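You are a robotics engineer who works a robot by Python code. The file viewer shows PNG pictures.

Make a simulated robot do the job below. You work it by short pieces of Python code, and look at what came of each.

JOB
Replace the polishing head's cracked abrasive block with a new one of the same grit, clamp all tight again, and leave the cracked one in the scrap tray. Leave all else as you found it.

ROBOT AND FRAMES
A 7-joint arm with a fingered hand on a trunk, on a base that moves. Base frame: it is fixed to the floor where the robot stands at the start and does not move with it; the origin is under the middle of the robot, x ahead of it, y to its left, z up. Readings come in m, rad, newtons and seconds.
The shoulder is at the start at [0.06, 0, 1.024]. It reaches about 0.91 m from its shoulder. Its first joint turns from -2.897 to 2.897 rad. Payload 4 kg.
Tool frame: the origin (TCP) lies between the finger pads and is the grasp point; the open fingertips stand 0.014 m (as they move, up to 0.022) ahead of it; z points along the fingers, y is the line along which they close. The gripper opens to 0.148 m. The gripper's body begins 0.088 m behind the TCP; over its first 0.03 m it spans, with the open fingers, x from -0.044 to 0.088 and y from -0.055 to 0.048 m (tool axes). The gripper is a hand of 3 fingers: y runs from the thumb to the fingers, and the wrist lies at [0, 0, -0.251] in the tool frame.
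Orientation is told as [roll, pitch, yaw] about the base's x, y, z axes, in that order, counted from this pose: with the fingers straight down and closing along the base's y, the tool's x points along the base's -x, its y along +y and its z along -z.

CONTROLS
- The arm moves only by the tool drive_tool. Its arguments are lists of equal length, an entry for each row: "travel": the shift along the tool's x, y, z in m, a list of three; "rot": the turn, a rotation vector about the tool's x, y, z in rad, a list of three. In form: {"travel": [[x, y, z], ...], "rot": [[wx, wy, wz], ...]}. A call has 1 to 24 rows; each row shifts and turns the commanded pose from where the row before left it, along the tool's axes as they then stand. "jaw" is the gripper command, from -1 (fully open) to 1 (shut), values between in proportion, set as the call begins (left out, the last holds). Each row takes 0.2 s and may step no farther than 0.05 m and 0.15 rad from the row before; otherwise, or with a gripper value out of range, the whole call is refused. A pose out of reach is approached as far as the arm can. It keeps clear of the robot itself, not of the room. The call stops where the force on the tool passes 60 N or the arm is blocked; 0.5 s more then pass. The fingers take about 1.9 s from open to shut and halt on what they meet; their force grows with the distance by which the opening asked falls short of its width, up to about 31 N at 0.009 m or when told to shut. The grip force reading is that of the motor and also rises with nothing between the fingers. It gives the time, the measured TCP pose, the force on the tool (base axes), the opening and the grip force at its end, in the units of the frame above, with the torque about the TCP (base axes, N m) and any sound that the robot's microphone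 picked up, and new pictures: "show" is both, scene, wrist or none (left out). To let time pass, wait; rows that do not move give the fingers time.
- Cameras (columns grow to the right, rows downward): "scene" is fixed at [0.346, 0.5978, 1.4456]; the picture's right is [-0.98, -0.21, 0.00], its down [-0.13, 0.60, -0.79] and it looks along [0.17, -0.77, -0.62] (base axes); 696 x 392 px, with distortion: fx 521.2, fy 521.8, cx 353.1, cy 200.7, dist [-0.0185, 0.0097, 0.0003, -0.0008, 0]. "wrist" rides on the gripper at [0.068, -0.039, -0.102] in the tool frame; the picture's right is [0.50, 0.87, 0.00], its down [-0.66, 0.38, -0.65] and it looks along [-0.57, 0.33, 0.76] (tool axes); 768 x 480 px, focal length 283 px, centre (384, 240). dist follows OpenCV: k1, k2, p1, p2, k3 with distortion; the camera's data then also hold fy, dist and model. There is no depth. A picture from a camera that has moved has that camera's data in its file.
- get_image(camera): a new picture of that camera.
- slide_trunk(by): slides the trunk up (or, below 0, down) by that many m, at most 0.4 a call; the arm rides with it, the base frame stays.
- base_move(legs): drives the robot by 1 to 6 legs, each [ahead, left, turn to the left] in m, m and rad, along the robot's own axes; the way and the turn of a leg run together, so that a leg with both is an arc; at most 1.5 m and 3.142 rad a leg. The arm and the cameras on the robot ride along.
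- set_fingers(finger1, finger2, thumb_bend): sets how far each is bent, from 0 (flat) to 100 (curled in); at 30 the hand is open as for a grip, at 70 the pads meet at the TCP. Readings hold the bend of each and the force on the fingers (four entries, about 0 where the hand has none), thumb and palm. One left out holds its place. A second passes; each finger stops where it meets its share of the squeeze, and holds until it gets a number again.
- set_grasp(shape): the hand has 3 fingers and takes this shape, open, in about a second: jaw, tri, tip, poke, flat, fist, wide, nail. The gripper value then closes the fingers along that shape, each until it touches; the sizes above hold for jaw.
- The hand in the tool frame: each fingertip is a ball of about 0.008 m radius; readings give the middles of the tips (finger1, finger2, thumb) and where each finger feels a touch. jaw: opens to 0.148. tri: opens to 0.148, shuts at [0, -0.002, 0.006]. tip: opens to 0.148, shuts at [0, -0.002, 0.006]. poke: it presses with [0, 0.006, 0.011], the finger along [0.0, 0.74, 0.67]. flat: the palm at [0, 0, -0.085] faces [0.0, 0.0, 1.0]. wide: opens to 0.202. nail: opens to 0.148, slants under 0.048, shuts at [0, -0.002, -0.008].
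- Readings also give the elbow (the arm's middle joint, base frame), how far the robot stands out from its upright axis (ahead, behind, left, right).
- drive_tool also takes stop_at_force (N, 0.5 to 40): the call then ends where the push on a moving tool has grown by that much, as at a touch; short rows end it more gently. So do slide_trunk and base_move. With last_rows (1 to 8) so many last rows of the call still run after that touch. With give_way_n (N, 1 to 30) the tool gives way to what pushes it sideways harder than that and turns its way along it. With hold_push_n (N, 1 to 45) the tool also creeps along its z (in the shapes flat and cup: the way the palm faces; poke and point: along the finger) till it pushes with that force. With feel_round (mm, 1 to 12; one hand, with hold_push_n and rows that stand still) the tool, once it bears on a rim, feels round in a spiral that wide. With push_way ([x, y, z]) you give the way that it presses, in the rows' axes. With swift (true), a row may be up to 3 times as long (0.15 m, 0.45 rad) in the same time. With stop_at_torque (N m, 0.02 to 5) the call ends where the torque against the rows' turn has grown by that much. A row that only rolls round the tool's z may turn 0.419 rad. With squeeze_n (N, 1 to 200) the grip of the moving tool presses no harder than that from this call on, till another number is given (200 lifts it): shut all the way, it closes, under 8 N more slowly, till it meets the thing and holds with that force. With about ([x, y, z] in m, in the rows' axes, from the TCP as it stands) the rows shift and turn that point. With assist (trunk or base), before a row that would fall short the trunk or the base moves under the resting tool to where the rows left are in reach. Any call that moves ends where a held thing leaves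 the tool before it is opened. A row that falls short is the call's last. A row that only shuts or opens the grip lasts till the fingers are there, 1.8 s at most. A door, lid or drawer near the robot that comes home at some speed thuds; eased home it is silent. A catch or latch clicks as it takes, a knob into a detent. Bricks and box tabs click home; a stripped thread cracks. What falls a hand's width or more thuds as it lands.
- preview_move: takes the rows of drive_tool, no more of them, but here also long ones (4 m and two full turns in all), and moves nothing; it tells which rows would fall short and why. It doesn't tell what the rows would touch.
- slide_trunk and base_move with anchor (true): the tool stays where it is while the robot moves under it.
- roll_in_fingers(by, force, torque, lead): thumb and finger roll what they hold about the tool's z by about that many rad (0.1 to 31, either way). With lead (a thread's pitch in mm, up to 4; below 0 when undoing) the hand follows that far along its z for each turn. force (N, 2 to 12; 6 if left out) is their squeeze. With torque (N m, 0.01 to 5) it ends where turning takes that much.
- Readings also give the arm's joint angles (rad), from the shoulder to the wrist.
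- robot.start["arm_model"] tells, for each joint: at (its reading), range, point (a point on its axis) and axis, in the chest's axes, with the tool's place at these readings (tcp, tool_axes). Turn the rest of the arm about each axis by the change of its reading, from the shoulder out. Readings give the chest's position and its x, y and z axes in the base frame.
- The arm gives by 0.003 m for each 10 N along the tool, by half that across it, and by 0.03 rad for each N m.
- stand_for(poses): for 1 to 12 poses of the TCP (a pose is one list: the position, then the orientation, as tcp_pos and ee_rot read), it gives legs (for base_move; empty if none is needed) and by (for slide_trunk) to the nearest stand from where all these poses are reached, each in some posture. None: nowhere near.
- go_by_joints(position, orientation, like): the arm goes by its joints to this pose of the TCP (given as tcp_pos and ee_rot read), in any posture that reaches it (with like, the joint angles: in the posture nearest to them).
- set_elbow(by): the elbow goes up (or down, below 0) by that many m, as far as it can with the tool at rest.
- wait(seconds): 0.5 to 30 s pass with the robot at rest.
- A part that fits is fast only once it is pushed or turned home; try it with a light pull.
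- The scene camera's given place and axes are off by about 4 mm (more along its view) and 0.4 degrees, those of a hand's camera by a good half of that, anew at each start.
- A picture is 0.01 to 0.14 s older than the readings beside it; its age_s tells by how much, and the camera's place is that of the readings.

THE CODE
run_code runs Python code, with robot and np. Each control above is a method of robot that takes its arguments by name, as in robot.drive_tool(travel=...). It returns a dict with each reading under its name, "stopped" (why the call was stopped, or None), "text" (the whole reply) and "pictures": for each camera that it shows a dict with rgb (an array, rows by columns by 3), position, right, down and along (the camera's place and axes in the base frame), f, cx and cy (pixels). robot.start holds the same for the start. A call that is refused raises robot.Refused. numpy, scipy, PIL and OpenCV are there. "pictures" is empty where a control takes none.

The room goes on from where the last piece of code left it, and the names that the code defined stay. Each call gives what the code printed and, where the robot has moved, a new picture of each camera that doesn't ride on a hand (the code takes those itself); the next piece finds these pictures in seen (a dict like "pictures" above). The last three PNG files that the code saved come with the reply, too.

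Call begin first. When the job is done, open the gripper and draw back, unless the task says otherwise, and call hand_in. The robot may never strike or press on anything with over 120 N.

Request:
begin()

```text
The code runs in /workdir/runs/start0.
t: 0.0
tcp_pos: [0.2604, -0.2192, 1.0066]
ee_rot: [0.001, 0.0, -0.001]
contact_force: [0.0, 0.8, 0.5]
moment: [0.02, -0.01, 0.0]
width: 0.1481
finger_force: 0.2
shape: jaw
bend: [30.0, 30.0, 30.0]
finger forces: [0.0, 0.1, 0.1, 0.0, 0.0, 0.1]
fingertips: [[0.0707, 0.0407, 0.0059], [-0.0714, 0.0413, 0.0065], [0.0005, -0.0819, 0.0066]]
joint angles: [0.099, -0.183, -0.651, 2.152, -0.122, 1.14, -2.262]
elbow: [0.024, -0.0231, 1.3612]
trunk travel left (down, up): [-0.459, 0.131]
robot x, y, heading: [-0.0009, -0.0009, -0.003]
stands out: [0.343, 0.285, 0.317, 0.31]
chest position: [0.0, -0.0006, 1.0236]
chest axes: [[1.0, 0.0, 0.0], [0.0, 1.0, 0.0], [0.0, 0.0, 1.0]]
at 0 s; pictures: scene
```

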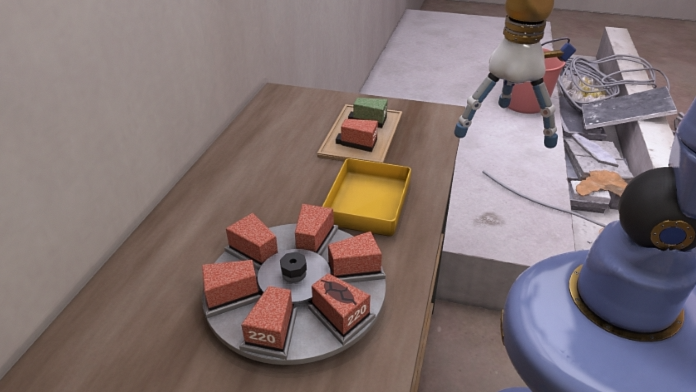

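```python
from PIL import Image
import cv2, json
print({k:(v if k not in('pictures','text') else None) for k,v in robot.start.items()})
s=robot.get_image(camera='scene')
print(s.keys())
p=s['pictures']['scene']
print({k:v for k,v in p.items() if k!='rgb'})
im=Image.fromarray(p['rgb'])
im.crop((190,180,410,380)).resize((1100,1000),Image.LANCZOS).save('a.png')
im.crop((300,80,440,240)).resize((980,1120),Image.LANCZOS).save('b.png')
w=robot.get_image(camera='wrist')['pictures']['wrist']
print({k:v for k,v in w.items() if k!='rgb'})
Image.fromarray(w['rgb']).save('c.png')
```

```text
{'stopped': None, 'text': None, 't': 0.0, 'tcp_pos': [0.2604, -0.2192, 1.0066], 'ee_rot': [0.001, 0.0, -0.001], 'contact_force': [0.0, 0.8, 0.5], 'moment': [0.02, -0.01, 0.0], 'width': 0.1481, 'finger_force': 0.2, 'shape': 'jaw', 'bend': [30.0, 30.0, 30.0], 'finger forces': [0.0, 0.1, 0.1, 0.0, 0.0, 0.1], 'fingertips': [[0.0707, 0.0407, 0.0059], [-0.0714, 0.0413, 0.0065], [0.0005, -0.0819, 0.0066]], 'joint angles': [0.099, -0.183, -0.651, 2.152, -0.122, 1.14, -2.262], 'elbow': [0.024, -0.0231, 1.3612], 'trunk travel left (down, up)': [-0.459, 0.131], 'robot x, y, heading': [-0.0009, -0.0009, -0.003], 'stands out': [0.343, 0.285, 0.317, 0.31], 'chest position': [0.0, -0.0006, 1.0236], 'chest axes': [[1.0, 0.0, 0.0], [0.0, 1.0, 0.0], [0.0, 0.0, 1.0]], 'pictures': None, 'arm_model': {'at': [0.09931, -0.18291, -0.65188, 2.15164, -0.12182, 1.13883, -2.2623], 'range': [[-2.86234, 2.86234], [-1.46608, 2.05949], [-2.56563, 2.56563], [0.03491, 2.56563], [-2.86234, 2.86234], [-2.00713, 2.00713], [-3.00197, 3.00197]], 'point': [[0.06, 0.0, -0.1617], [0.06, 0.0, 0.0002], [0.0418, 0.0018, 0.0995], [0.0253, -0.0188, 0.3365], [0.1066, -0.0919, 0.326], [0.2604, -0.2193, 0.234], [0.2603, -0.2193, 0.164]], 'axis':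 [[0.0, 0.0, -1.0], [0.0991, 0.9951, 0.0], [-0.181, 0.018, 0.9833], [0.6723, 0.732, 0.1103], [0.6994, -0.5793, -0.4187], [0.6379, 0.7702, 0.0], [-0.0001, 0.0, -1.0]], 'slides': [False, False, False, False, False, False, False], 'tcp': [0.2603, -0.2193, -0.0167], 'tool_axes': [[-1.0, 0.0002, 0.0001], [0.0002, 1.0, 0.0], [-0.0001, 0.0, -1.0]]}}
dict_keys(['stopped', 'text', 'taken', 'pictures'])
{'position': array([0.346 , 0.5978, 1.4456]), 'right': array([-0.9767, -0.2148,  0.    ]), 'down': array([-0.1323,  0.6017, -0.7877]), 'along': array([ 0.1692, -0.7693, -0.616 ]), 'f': 521.2, 'cx': 353.1, 'cy': 200.7, 'fy': 521.8, 'dist': array([-0.0185,  0.0097,  0.0003, -0.0008,  0.    ]), 'model': 'radial', 'age_s': 0.126}
{'position': array([ 0.1937, -0.2584,  1.1078]), 'right': array([-0.499 ,  0.8666,  0.001 ]), 'down': array([0.656 , 0.3769, 0.6539]), 'along': array([ 0.5663,  0.3269, -0.7566]), 'f': 283.3, 'cx': 384.0, 'cy': 240.0, 'age_s': 0.12}
at 0 s; pictures: a.png, b.png, c.png
```

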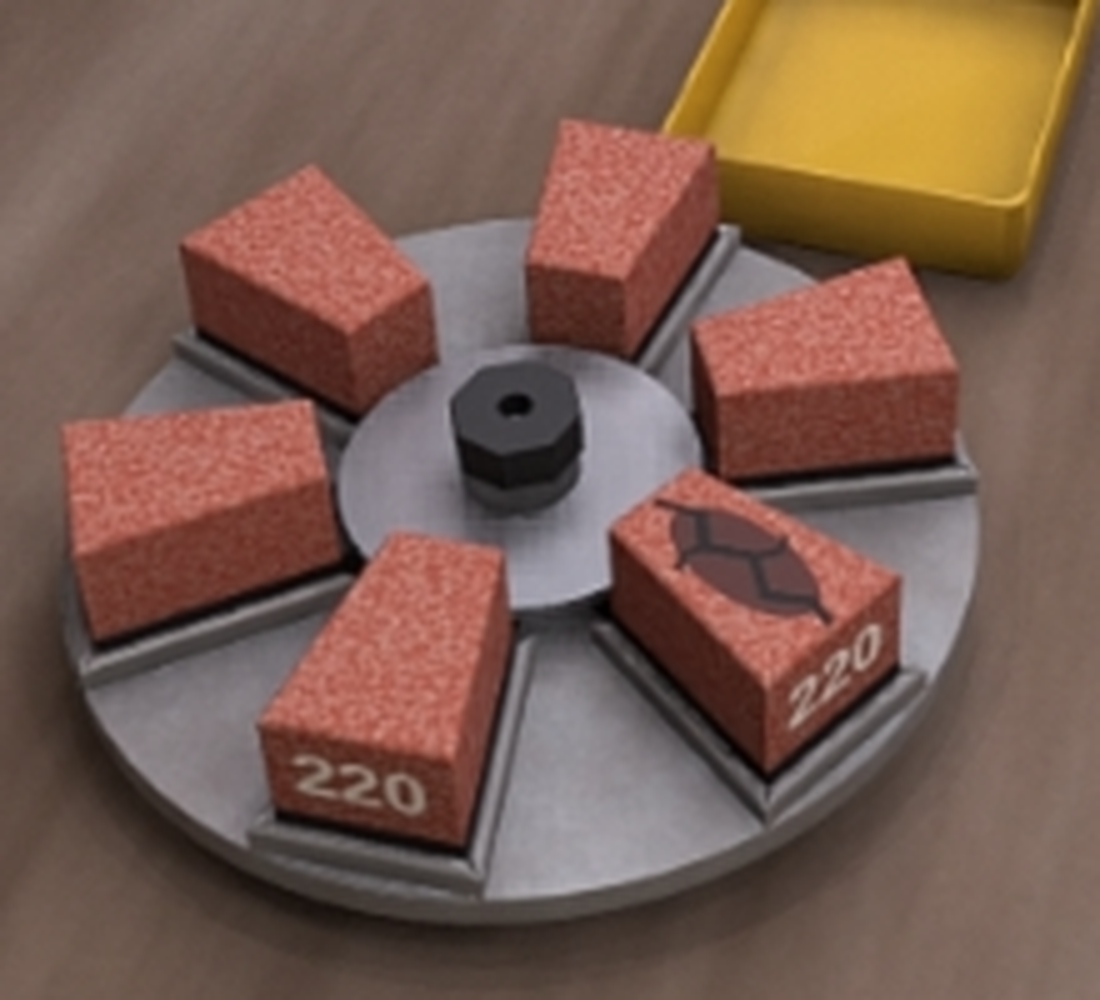

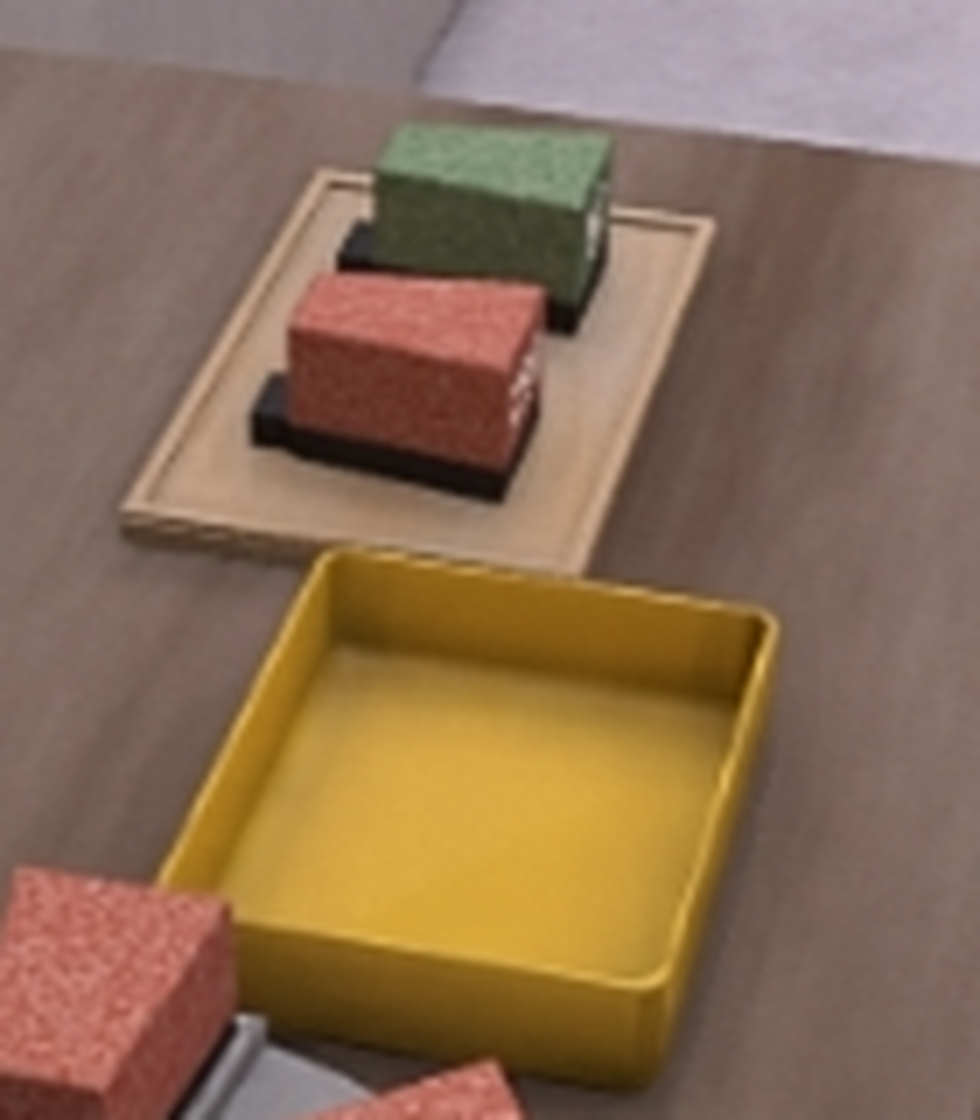

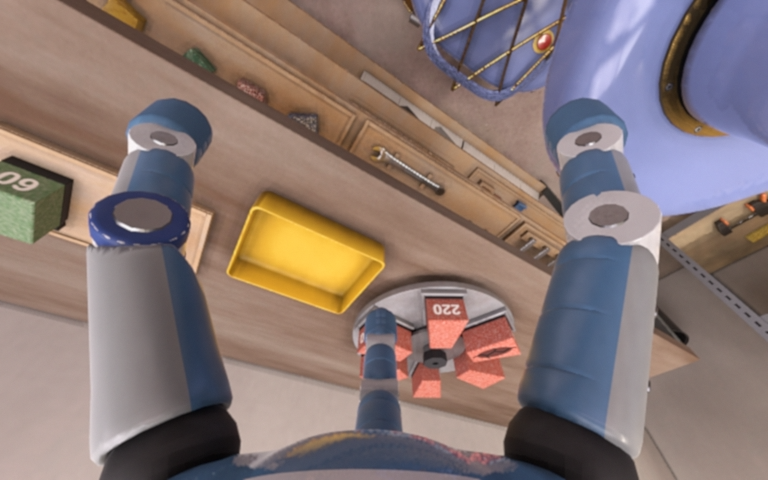

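```python
from scipy.spatial.transform import Rotation as Rot
np.set_printoptions(precision=4,suppress=True)
def ray(p,u,v):
    if 'dist' in p and p.get('dist') is not None:
        K=np.array([[p['f'],0,p['cx']],[0,p.get('fy',p['f']),p['cy']],[0,0,1]])
        x,y=cv2.undistortPoints(np.array([[[u,v]]],float),K,np.array(p['dist'],float))[0,0]
    else:
        x=(u-p['cx'])/p['f'];y=(v-p['cy'])/p['f']
    d=np.array(p['along'])+x*np.array(p['right'])+y*np.array(p['down'])
    return np.array(p['position']),d/np.linalg.norm(d)
def onz(p,u,v,z):
    o,d=ray(p,u,v);return o+d*(z-o[2])/d[2]
def tri(*rs):
    A=np.zeros((3,3));b=np.zeros(3)
    for o,d in rs:
        M=np.eye(3)-np.outer(d,d);A+=M;b+=M@o
    x=np.linalg.solve(A,b)
    return x,[float(np.linalg.norm(np.cross(x-o,d))) for o,d in rs]
def proj(p,X):
    X=np.atleast_2d(X)-np.array(p['position'])
    c=np.stack([X@p['right'],X@p['down'],X@p['along']],1)
    K=np.array([[p['f'],0,p['cx']],[0,p.get('fy',p['f']),p['cy']],[0,0,1]])
    d=np.array(p['dist'],float) if p.get('dist') is not None else np.zeros(5)
    return cv2.projectPoints(c,np.zeros(3),np.zeros(3),K,d)[0][:,0]
S0=p;W0=w
print('knob',tri(ray(S0,190+515/5,180+403/5),ray(W0,435,362)))
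print('tray corner',tri(ray(S0,300+775/7,80+612/7),ray(W0,265,192)))
print('tray corner2',tri(ray(S0,300+660/7,80+985/7),ray(W0,385,250)))
print('tray corner3',tri(ray(S0,300+330/7,80+550/7),ray(W0,228,273)))
R0=np.diag([-1.,1,-1])
def Rof(e): return Rot.from_euler('xyz',e).as_matrix()@R0
print(Rof([0,0,0]))
```

```text
knob (array([0.5609, 0.0542, 0.8776]), [0.0004997831078115149, 0.0004997831078117561])
tray corner (array([ 0.4149, -0.2939,  0.8319]), [0.008319187550024422, 0.008319187550024235])
tray corner2 (array([ 0.4246, -0.1277,  0.8273]), [0.005187005868942866, 0.0051870058689430865])
tray corner3 (array([ 0.5566, -0.3003,  0.8378]), [0.0005555842491893194, 0.0005555842491888144])
[[-1.  0.  0.]
 [ 0.  1.  0.]
 [ 0.  0. -1.]]
at 0 s; pictures: none, as the robot has not moved
```

```python
last=dict(robot.start)
def brief(r):
    global last
    last=r
    print('t',r.get('t'),'stop',r.get('stopped'),'pos',r.get('tcp_pos'),'rot',r.get('ee_rot'),'F',r.get('contact_force'),'M',r.get('moment'),'w',r.get('width'),'ff',r.get('finger_force'))
    return r
def cur(): return np.array(last['tcp_pos']),Rof(last['ee_rot'])
def rows_to(P,R,step=0.04,astep=0.12,frm=None,nmin=1):
    p0,Ra=cur() if frm is None else frm
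    P=np.array(P,float)
    rv=Rot.from_matrix(Ra.T@R).as_rotvec()
    n=int(max(nmin,np.ceil(np.linalg.norm(P-p0)/step),np.ceil(np.linalg.norm(rv)/astep)))
    tr=[];ro=[];Rc=Ra
    for i in range(n):
        tr.append((Rc.T@(P-p0)/n).tolist());ro.append((rv/n).tolist())
        Rc=Rc@Rot.from_rotvec(rv/n).as_matrix()
    return tr,ro
def move(P,e=None,R=None,step=0.04,astep=0.12,**kw):
    if R is None: R=Rof(e) if e is not None else cur()[1]
    tr,ro=rows_to(P,R,step,astep)
    for i in range(0,len(tr),24):
        r=brief(robot.drive_tool(travel=tr[i:i+24],rot=ro[i:i+24],**kw))
        if r['stopped']: break
    return r
def prev(P,e=None,R=None):
    if R is None: R=Rof(e)
    tr,ro=rows_to(P,R,0.2,0.5)
    print(robot.preview_move(travel=tr,rot=ro)['text'])
def snap(name=None,cam='wrist',crop=None,sc=2):
    w=robot.get_image(camera=cam)['pictures'][cam]
    if name: show(w,name,crop,sc)
    return w
def show(w,name,crop=None,sc=2):
    im=Image.fromarray(w['rgb'])
    if crop: im=im.crop(crop)
    im.resize((int(im.width*sc),int(im.height*sc)),Image.LANCZOS).save(name)
prev([0.45,0.0,1.0],[0,0,0])
r=move([0.45,0.0,1.0],[0,0,0])
print(r['text'])
W1=snap('a.png')
```

```text
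every row is in reach
fingertips at the last pose, as now bent (base frame): [[0.379, 0.041, 0.994], [0.521, 0.041, 0.994], [0.45, -0.082, 0.994]]
t 2.1 stop None pos [0.4481, -0.0015, 1.0003] rot [0.0, 0.002, -0.001] F [0.2, -0.4, 0.1] M [0.01, -0.02, -0.01] w 0.1481 ff 0.1
t: 2.1
tcp_pos: [0.4481, -0.0015, 1.0003]
ee_rot: [0.0, 0.002, -0.001]
contact_force: [0.2, -0.4, 0.1]
moment: [0.01, -0.02, -0.01]
width: 0.1481
finger_force: 0.1
shape: jaw
bend: [30.0, 30.0, 30.0]
finger forces: [0.0, 0.1, 0.0, 0.0, 0.1, 0.0]
fingertips: [[0.0707, 0.0407, 0.0059], [-0.0714, 0.0413, 0.0065], [0.0005, -0.0819, 0.0066]]
joint angles: [-0.211, 0.138, -0.232, 1.864, 0.033, 1.145, -1.604]
elbow: [0.1403, 0.0111, 1.3522]
joints allow a turn about the tool's z of: [4.712, -1.396]
trunk travel left (down, up): [-0.459, 0.131]
robot x, y, heading: [-0.0009, -0.0009, -0.003]
stands out: [0.533, 0.285, 0.317, 0.261]
chest position: [-0.0003, -0.0007, 1.0236]
chest axes: [[1.0, 0.0, 0.0003], [0.0, 1.0, 0.0001], [-0.0003, -0.0001, 1.0]]
at 2 s; pictures: scene, a.png
```

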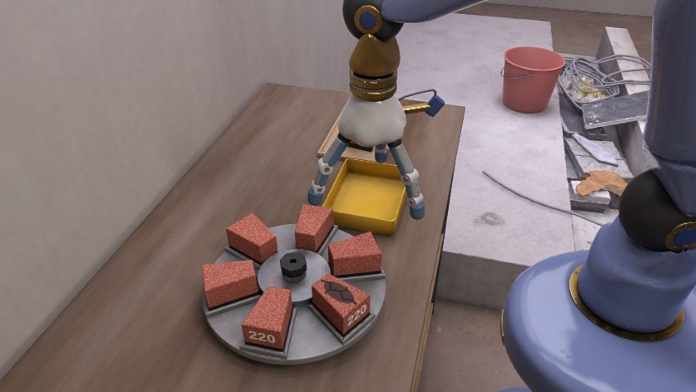

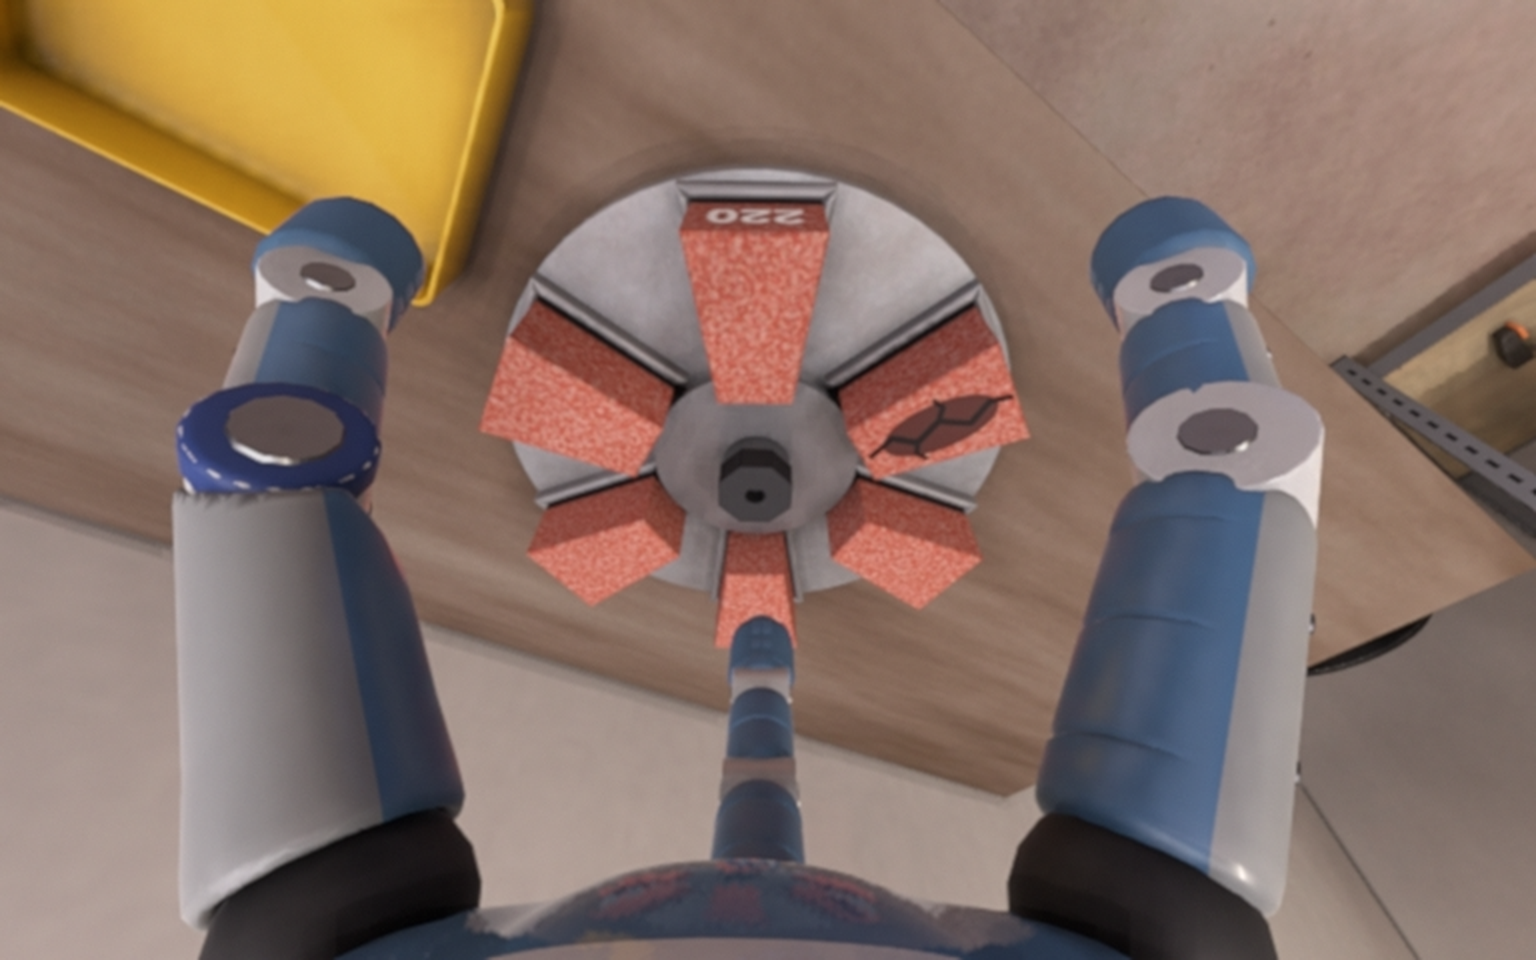

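```python
r=move([0.53,0.04,0.92],[0,0,0])
W2=snap('a.png')
print('knob',tri(ray(S0,190+515/5,180+403/5),ray(W1,755/2,495/2)))
```

```text
t 3.5 stop None pos [0.5319, 0.0412, 0.92] rot [0.0, 0.003, 0.0] F [-1.6, -0.2, -0.3] M [-0.01, 0.0, -0.03] w 0.1481 ff 0.1
knob (array([0.5607, 0.0549, 0.8783]), [0.0006183158986377627, 0.0006183158986377802])
at 3 s; pictures: scene, a.png
```

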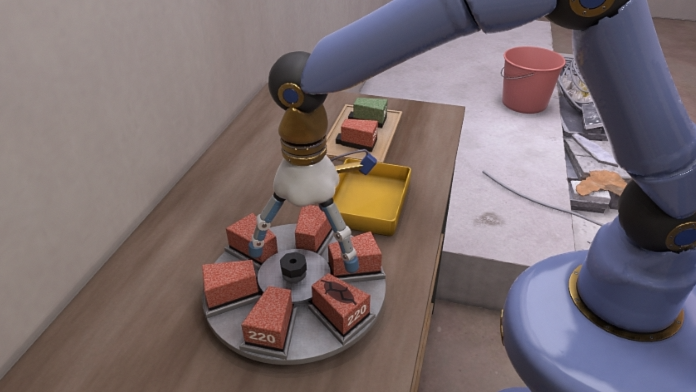

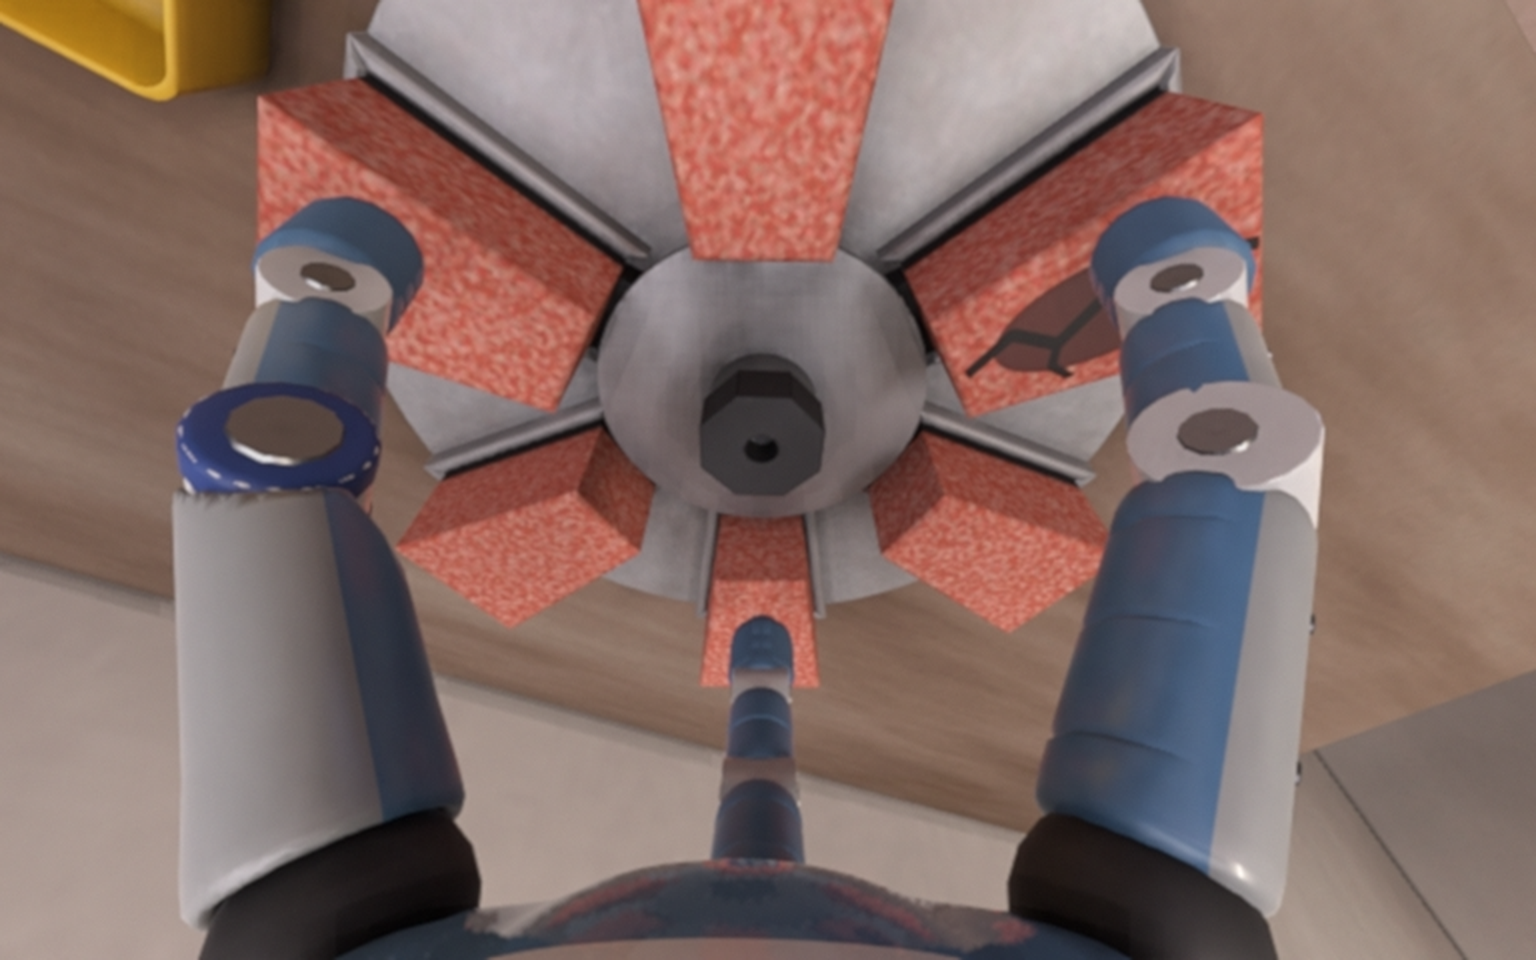

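```python
r=move([0.56,0.055,0.92],[0,0,0.0])
W3=snap('a.png')
r=move([0.56,0.055,0.92],[0,0,-1.5708],astep=0.14)
W4=snap('b.png')
r=move([0.56,0.055,0.92],[0,0,-2.618],astep=0.14)
W5=snap('c.png')
```

```text
t 4.1 stop None pos [0.5595, 0.0549, 0.9191] rot [0.001, -0.003, 0.0] F [0.0, -0.8, 0.4] M [-0.04, -0.04, -0.01] w 0.1481 ff 0.1
t 6.9 stop None pos [0.5602, 0.0565, 0.9204] rot [0.001, -0.003, -1.572] F [0.9, -0.8, -0.1] M [0.02, -0.01, 0.04] w 0.1481 ff 0.2
t 9.0 stop None pos [0.5602, 0.053, 0.9206] rot [-0.001, 0.0, -2.617] F [-0.6, 0.2, 0.5] M [0.0, 0.01, -0.03] w 0.1481 ff 0.0
at 9 s; pictures: scene, a.png, b.png, c.png
```

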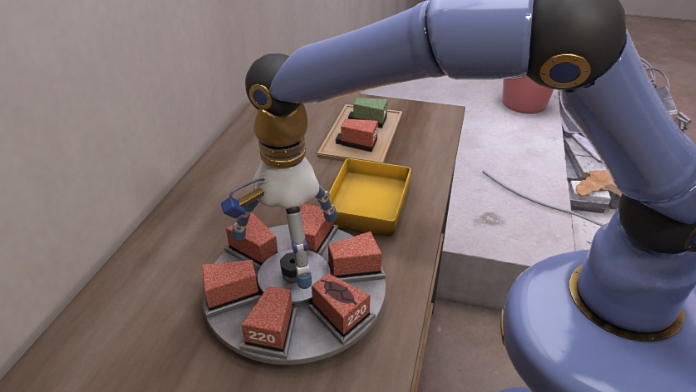

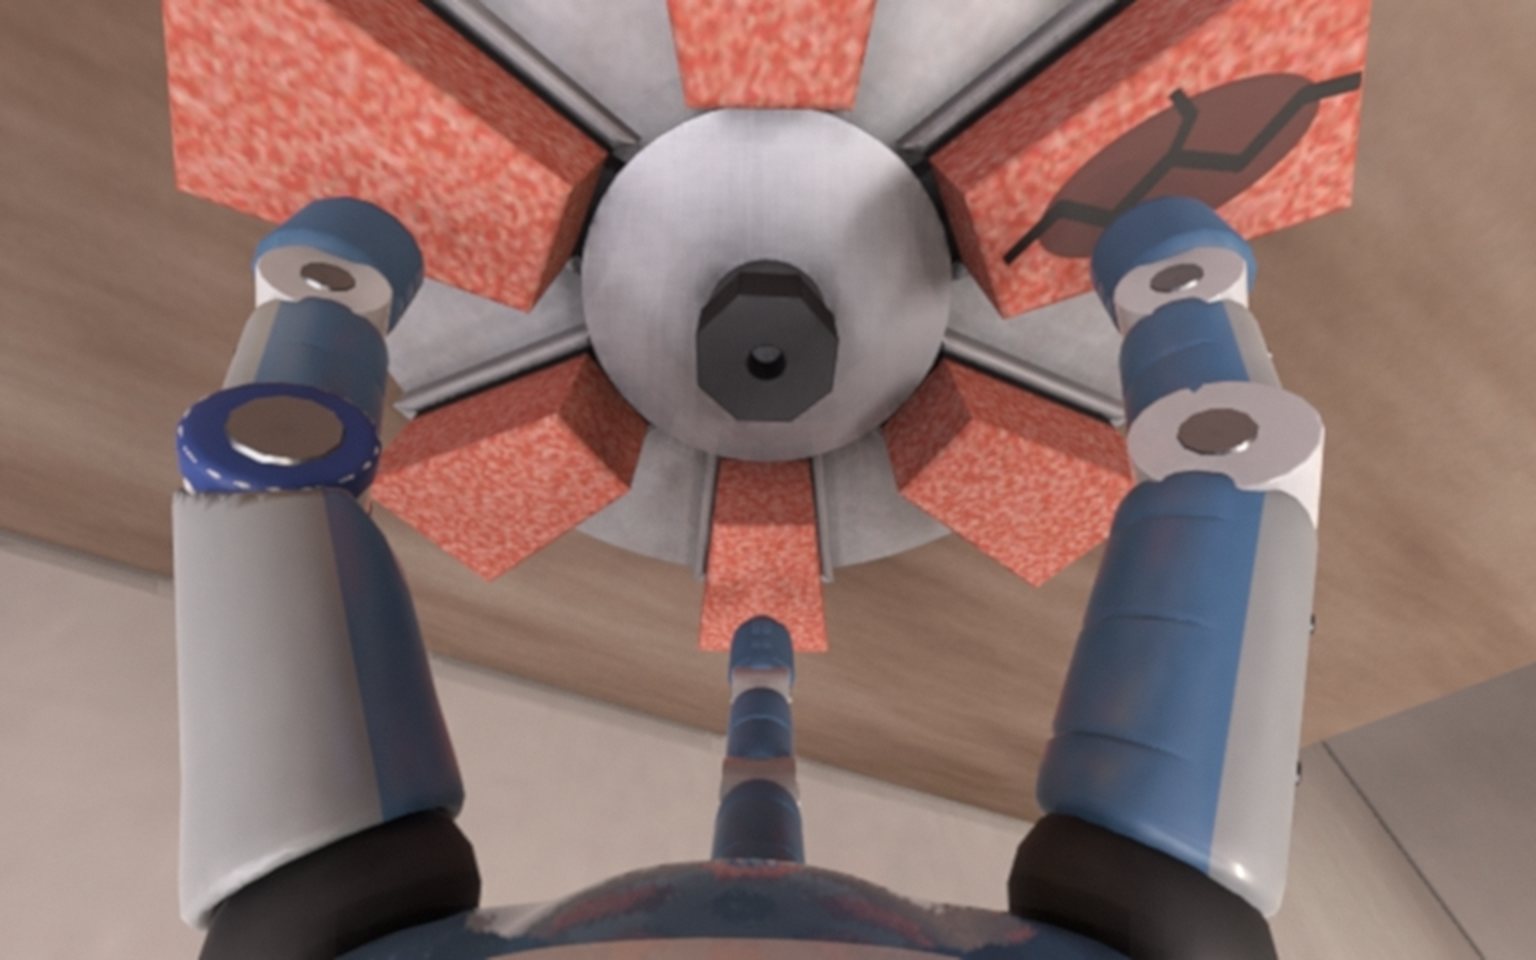

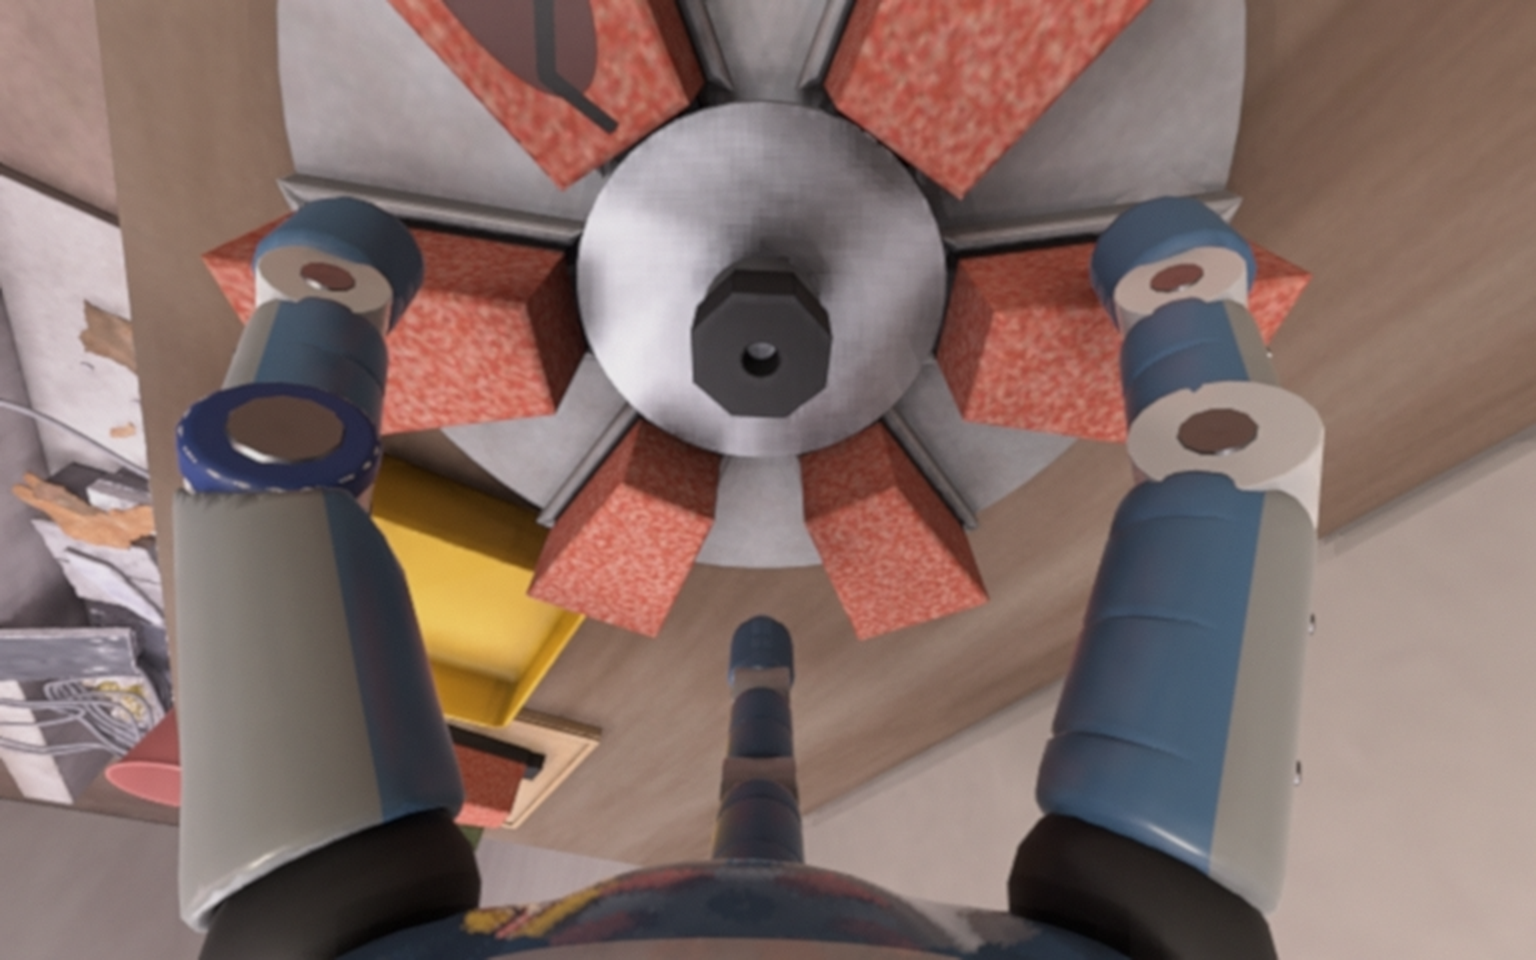

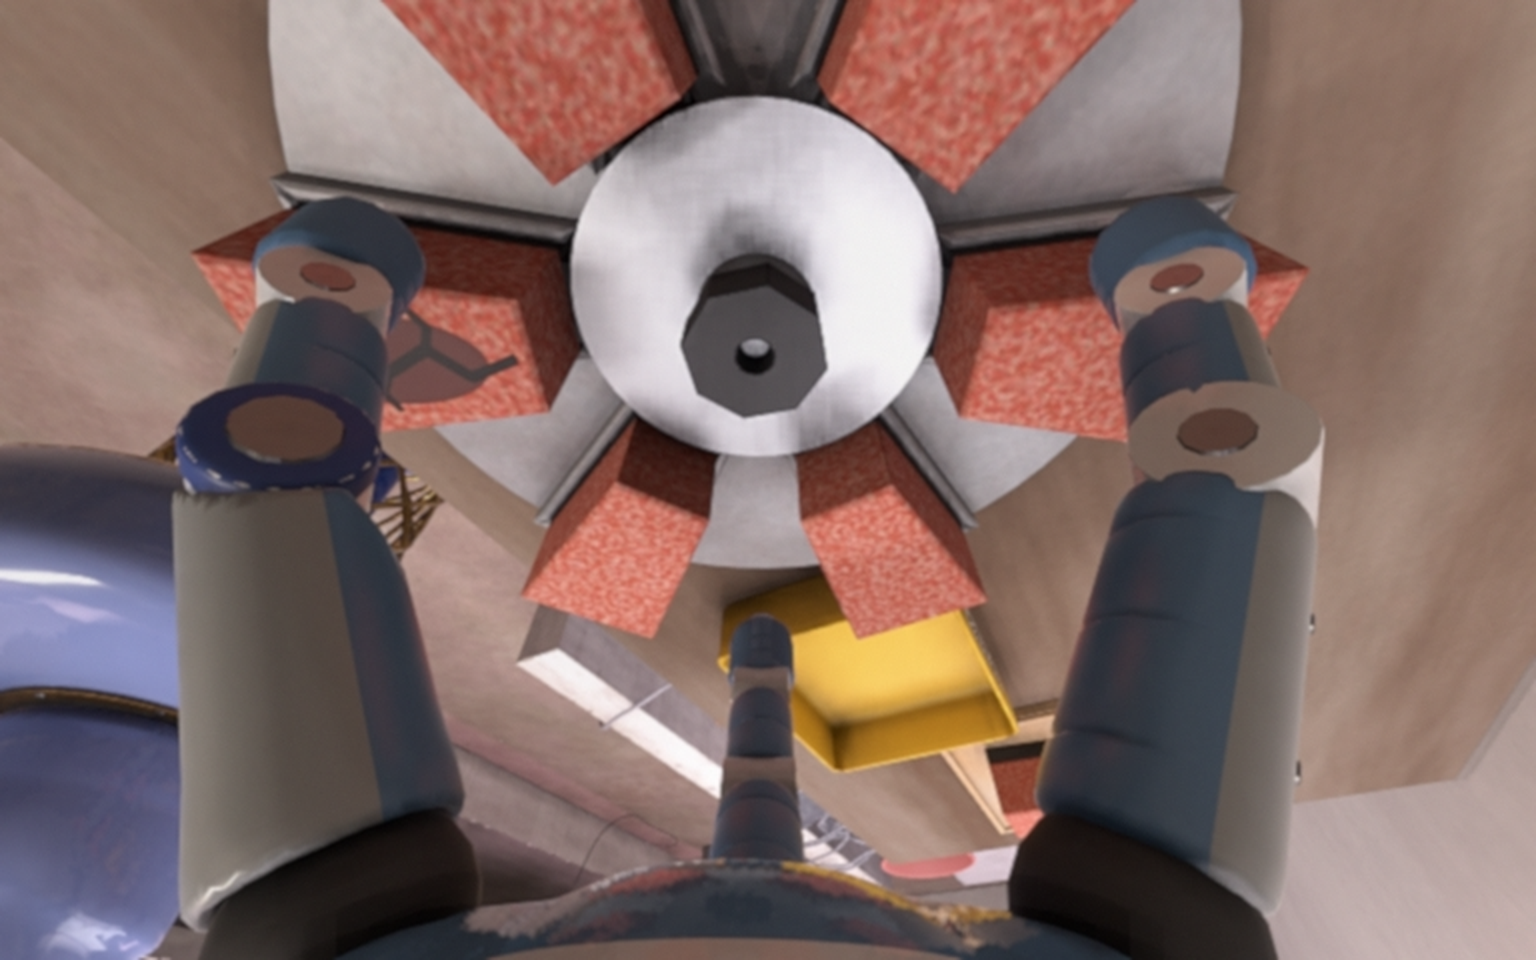

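```python
def T(*obs): 
    return tri(*[ray(w,u/2-0.25,v/2-0.25) for w,u,v in obs])
print('hole',T((W1,755,495),(W2,761,448),(W3,766,362),(W4,761,359),(W5,755,356)))
# cracked block top corners
print('in A',T((W1,876,479),(W2,972,414),(W3,1005,318),(W4,689,103),(W5,519,295)))
print('in B',T((W2,940,330),(W3,968,192),(W4,564,189),(W5,548,410)))
print('out A',T((W1,1029,436),(W3,1352,206),(W5,194,253)))
print('out B',T((W1,1000,342),(W2,1262,114)))
for nm,w,pts in [('W3',W3,[(697,333),(737,293),(800,294),(838,335),(835,387),(795,421),(738,421),(699,386)]),('W4',W4,[(693,334),(733,293),(794,292),(831,331),(830,383),(790,417),(734,417),(694,383)])]:
    P=np.array([onz(w,u/2-.25,v/2-.25,0.878) for u,v in pts]);print(P.mean(0),np.linalg.norm(P-P.mean(0),axis=1),np.degrees(np.arctan2(*(P-P.mean(0))[:,[1,0]].T)))
```

```text
hole (array([0.5592, 0.0549, 0.8793]), [0.0014541339233101202, 0.001278693657239561, 0.0021852892517447687, 0.0018043758408737883, 0.0031056113775018777])
in A (array([0.5165, 0.1013, 0.8823]), [0.0013251897227445086, 0.0010571242733159012, 0.0016675644088729484, 0.0019361033183292848, 0.002219235216253299])
in B (array([0.4989, 0.073 , 0.8839]), [0.0006117824738528998, 0.0021113404083502084, 0.0016662375404440611, 0.0018953700986489726])
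out A (array([0.459 , 0.1487, 0.8833]), [0.0013661359172763127, 0.00022808843187792734, 0.001427287295754072])
out B (array([0.4298, 0.0981, 0.8853]), [4.1597161508764596e-05, 4.159716150874652e-05])
[0.5621 0.0556 0.878 ] [0.0211 0.0215 0.0215 0.021  0.0214 0.022  0.0222 0.0215] [ -84.6697 -128.6019 -173.2733  143.1028   97.3594   52.5421    6.0866
  -38.3341]
[0.5581 0.0545 0.878 ] [0.0205 0.0207 0.0213 0.0207 0.0212 0.0215 0.0216 0.0215] [-172.2042  141.2193   96.6934   54.4568    8.3868  -37.215   -84.0657
 -128.8293]
at 9 s; pictures: none, as the robot has not moved
```

```python
from scipy.optimize import least_squares
picks=[(W1,[(682,231),(829,231),(716,403),(794,403),(481,429),(513,338),(637,474),(1029,436),(1000,342),(876,479),(528,550),(592,606),(682,556),(981,557),(920,609),(829,557),(715,648),(797,648),(755,495)]),
(W2,[(694,260),(834,261),(258,97),(556,411),(1262,114),(972,414),(397,547),(511,629),(641,550),(578,489),(1010,633),(881,554),(942,490),(701,686),(819,687),(761,448)]),
(W3,[(687,107),(853,108),(177,188),(529,312),(572,197),(1352,206),(1005,318),(968,192),(491,581),(631,487),(559,416),(1038,586),(900,491),(971,418),(699,651),(828,652),(766,362)]),
(W4,[(564,189),(689,103),(961,199),(835,112),(203,258),(555,412),(526,298),(1311,274),(966,419),(995,304),(528,594),(656,637),(714,525),(989,600),(861,640),(807,529),(761,359)]),
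(W5,[(554,184),(957,193),(194,253),(548,410),(519,295),(1308,268),(960,415),(988,302),(524,596),(653,638),(709,520),(985,604),(859,639),(802,522),(755,356)])]
picks=[(w,np.array(q)/2.) for w,q in picks]
sp=np.array([(563,119),(714,143),(527,263),(622,279),(312,165),(181,246),(350,332),(430,280),(63,426),(310,400),(75,556),(396,533),(503,549),(259,724),(455,757),(692,468),(611,528),(768,677),(901,576),(692,325),(903,258),(958,371),(718,394),(515,403)])/5.+[190,180]
def model(m):
    cx,cy,a,z,ri,ro,wi,wo,zk=m
    P=[]
    for k in range(6):
        u=np.array([np.cos(a+k*np.pi/3),np.sin(a+k*np.pi/3)]);v=np.array([-u[1],u[0]])
        for r_,w_ in((ri,wi),(ro,wo)):
            for s_ in(-1,1): P.append([*(np.array([cx,cy])+r_*u+s_*w_/2*v),z])
    P.append([cx,cy,zk]);return np.array(P)
def corr(w,c):
    M=np.stack([w['right'],w['down'],w['along']],1)
    M2=M@Rot.from_rotvec(c[3:6]).as_matrix()
    d=dict(w);d['position']=np.array(w['position'])+M@c[:3];d['right'],d['down'],d['along']=M2.T
    return d
m0=np.array([0.5595,0.055,np.radians(148.5),0.883,0.061,0.134,0.033,0.058,0.879])
allp=picks+[(S0,sp)]
idx=[np.argmin(np.linalg.norm(q[:,None]-proj(w,model(m0))[None],axis=2),1) for w,q in allp]
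def res(x):
    P=model(x[:9]);o=[]
    for j,((w,q),i) in enumerate(zip(allp,idx)):
        c=x[9:15] if j<len(picks) else x[15:21]
        o.append((proj(corr(w,c),P[i])-q).ravel()/0.7)
    o.append(x[9:12]/0.0025);o.append(x[12:15]/0.004);o.append(x[15:18]/0.004);o.append(x[18:21]/0.007)
    return np.concatenate(o)
f=least_squares(res,np.r_[m0,np.zeros(12)],loss='soft_l1',x_scale=0.01)
print(f.x[:9],np.degrees(f.x[2]));print(f.x[9:15],f.x[15:21]);print(np.sqrt(np.mean(f.fun**2)),np.abs(f.fun).max())
CW=f.x[9:15];CS=f.x[15:21];HM=f.x[:9]
```

```text
[0.5595 0.0565 2.6022 0.8825 0.0606 0.1362 0.0339 0.0557 0.8785] 149.0967781870161
[ 0.0025 -0.0001 -0.0009  0.0018 -0.0022 -0.0009] [ 0.     -0.0001 -0.0107  0.0018  0.0012  0.0004]
1.863517759287192 8.938063378334595
at 9 s; pictures: none, as the robot has not moved
```

```python
P0=model(HM)
def res2(x):
    P=x[12:].reshape(-1,3);o=[]
    for j,((w,q),i) in enumerate(zip(allp,idx)):
        c=x[0:6] if j<len(picks) else x[6:12]
        o.append((proj(corr(w,c),P[i])-q).ravel()/0.7)
    o.append(x[0:3]/0.0025);o.append(x[3:6]/0.004);o.append(x[6:9]/0.004);o.append(x[9:12]/0.007);o.append((P-P0).ravel()/0.01)
    return np.concatenate(o)
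f2=least_squares(res2,np.r_[np.zeros(12),P0.ravel()],loss='soft_l1',x_scale=0.01)
print(f2.x[:12]);print(np.sqrt(np.mean(f2.fun**2)),np.abs(f2.fun).max())
P=f2.x[12:].reshape(-1,3)
print(np.c_[P,(P-P0)*1000])
n=0
for (w,q) in allp:
    print(np.round(f2.fun[n:n+2*len(q)].reshape(-1,2).T*0.7,1));n+=2*len(q)
```

```text
[ 0.0027 -0.0005 -0.0006 -0.0002 -0.0022 -0.0006  0.0007  0.0003 -0.0063
  0.0019  0.      0.0019]
1.226148944778337 5.810646752330716
[[ 0.5164  0.1026  0.882   0.2127  0.4104 -0.484 ]
 [ 0.4989  0.0735  0.8822  0.0986  0.4    -0.2897]
 [ 0.458   0.1497  0.8827  1.0178 -0.6305  0.1982]
 [ 0.4277  0.1012  0.8836 -0.6179 -1.3609  1.0839]
 [ 0.4982  0.0425  0.8814 -0.152   0.6246 -1.1235]
 [ 0.5148  0.0123  0.8821  0.0442  0.0677 -0.4376]
 [ 0.4274  0.0143  0.8823  0.4069 -0.3662 -0.251 ]
 [ 0.4548 -0.0333  0.8827  0.7869  0.7852  0.1909]
 [ 0.5432 -0.0025  0.8844  1.5982  1.3611  1.8904]
 [ 0.5749 -0.0042  0.8833 -0.6165  0.1213  0.7851]
 [ 0.5294 -0.0806  0.881  -0.0824 -1.4065 -1.456 ]
 [ 0.5842 -0.0782  0.8847 -0.9735  1.9354  2.2093]
 [ 0.6031  0.0116  0.8832  0.2985  0.7496  0.729 ]
 [ 0.6203  0.0407  0.8814  0.1238  0.7346 -1.1229]
 [ 0.6617 -0.0377  0.8821 -0.3632 -0.328  -0.3921]
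 [ 0.6894  0.0111  0.8833 -1.2679  0.6069  0.8206]
 [ 0.6212  0.0708  0.8826  0.4905 -0.3893  0.0966]
 [ 0.6031  0.1017  0.8817 -1.1333  0.9293 -0.8175]
 [ 0.6908  0.0986  0.8846 -1.2266  0.1714  2.1405]
 [ 0.6632  0.1463  0.8843 -1.7855 -0.7531  1.769 ]
 [ 0.5774  0.1166  0.8828 -0.0522 -0.2582  0.333 ]
 [ 0.5437  0.1166  0.8823  0.1713 -0.7405 -0.2243]
 [ 0.5886  0.1926  0.8838 -0.8996  0.3954  1.248 ]
 [ 0.5337  0.191   0.8827 -0.0774 -2.1163  0.2173]
 [ 0.5597  0.0565  0.8785  0.2109 -0.0483 -0.0511]]
[[-0.4  0.3  1.3  0.  -0.5 -4.1 -0.6  0.2  1.  -0.2 -1.  -0.  -0.7 -0.1
   0.7  1.2  0.2 -0.1  0.2]
 [ 0.  -0.2 -0.8 -0.6  1.2 -3.1  1.1  0.3 -0.7 -0.2  1.1 -0.2 -0.4  0.1
   0.3  0.5 -0.1 -0.4 -0. ]]
[[-0.1 -0.1  0.3 -0.2 -0.2 -2.8  0.   1.1  0.7  0.2 -0.3 -0.5 -0.3  0.1
   0.2 -0.1]
 [ 1.8  2.   0.8  2.   0.4  3.1  0.2 -0.2  1.1  3.6  0.7  1.2  3.3  0.8
  -0.   1.6]]
[[ 0.2  0.7  0.8  0.1  0.2 -3.  -1.1 -1.1  0.3  0.6 -0.2 -0.1 -1.  -0.6
  -0.1 -0.3 -0.3]
 [-2.1 -1.  -1.2 -2.  -0.2 -0.3 -0.8 -0.  -2.2 -1.2 -1.3 -0.7 -0.7 -1.5
  -2.2 -2.9 -1.4]]
[[ 0.3  0.3 -0.2  1.3  0.6  1.   0.6  0.6 -0.4  0.  -0.4  0.  -0.1  0.7
  -0.2  0.2  0.6]
 [-0.5 -1.2 -0.8 -1.5  0.2  0.4  0.9  0.2  0.7  0.   0.1  0.7 -1.8 -0.1
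  -1.  -3.5 -0.1]]
[[ 0.  -0.2 -1.5 -0.7 -2.2  0.6  0.3  0.6 -1.1 -0.5  0.   0.5 -0.1  0.1
  -0.2]
 [ 2.1 -0.5  0.8  0.7  2.1  1.4  1.   0.7  0.3 -0.2  0.1  0.1  0.1  0.
   0.4]]
[[ 0.1  0.7 -0.2 -0.9  0.3 -0.  -0.5 -0.3 -0.4  0.   0.6 -0.3  0.4  0.2
   0.1 -0.1 -0.5 -0.4  1.2 -0.2 -0.1  0.4  0.2  0.1]
 [-0.1 -0.  -0.2 -0.5  0.2 -0.6  1.2  0.3 -0.5 -0.  -0.4 -0.7  0.1  0.1
   0.1  0.   0.3  1.8 -1.  -0.  -0.1 -0.4  1.   0.9]]
at 9 s; pictures: none, as the robot has not moved
```

```python
def snap(name=None,cam='wrist',crop=None,sc=2):
    w=robot.get_image(camera=cam)['pictures'][cam]
    w=corr(w,CW if cam=='wrist' else CS)
    if name: show(w,name,crop,sc)
    return w
W1c,W2c,W3c,W4c,W5c=[corr(w,CW) for w in (W1,W2,W3,W4,W5)];S0c=corr(S0,CS)
for u,v in [(545,290),(510,365),(290,320),(320,278),(610,135),(585,205),(375,170),(397,125)]:
    print(onz(S0c,300+u/7,80+v/7,0.86))
r=move([0.52,0.0,1.0])
r=move([0.43,-0.42,0.98],[0,0,-0.5236],astep=0.14)
robot.wait(seconds=0.5)
W6=snap('a.png')
```

```text
[ 0.5139 -0.4383  0.86  ]
[ 0.5163 -0.3885  0.86  ]
[ 0.5912 -0.4012  0.86  ]
[ 0.5879 -0.4303  0.86  ]
[ 0.5111 -0.5521  0.86  ]
[ 0.511 -0.499  0.86 ]
[ 0.5864 -0.5085  0.86  ]
[ 0.586  -0.5434  0.86  ]
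t 10.0 stop None pos [0.5205, -0.0007, 1.0011] rot [-0.002, 0.003, -2.613] F [0.0, -1.3, -0.8] M [-0.03, -0.02, 0.01] w 0.1481 ff 0.1
t 13.6 stop None pos [0.4273, -0.4183, 0.9795] rot [-0.005, 0.004, -0.525] F [0.3, 0.1, 0.2] M [0.02, 0.03, -0.02] w 0.1481 ff 0.0
at 14 s; pictures: scene, a.png
```

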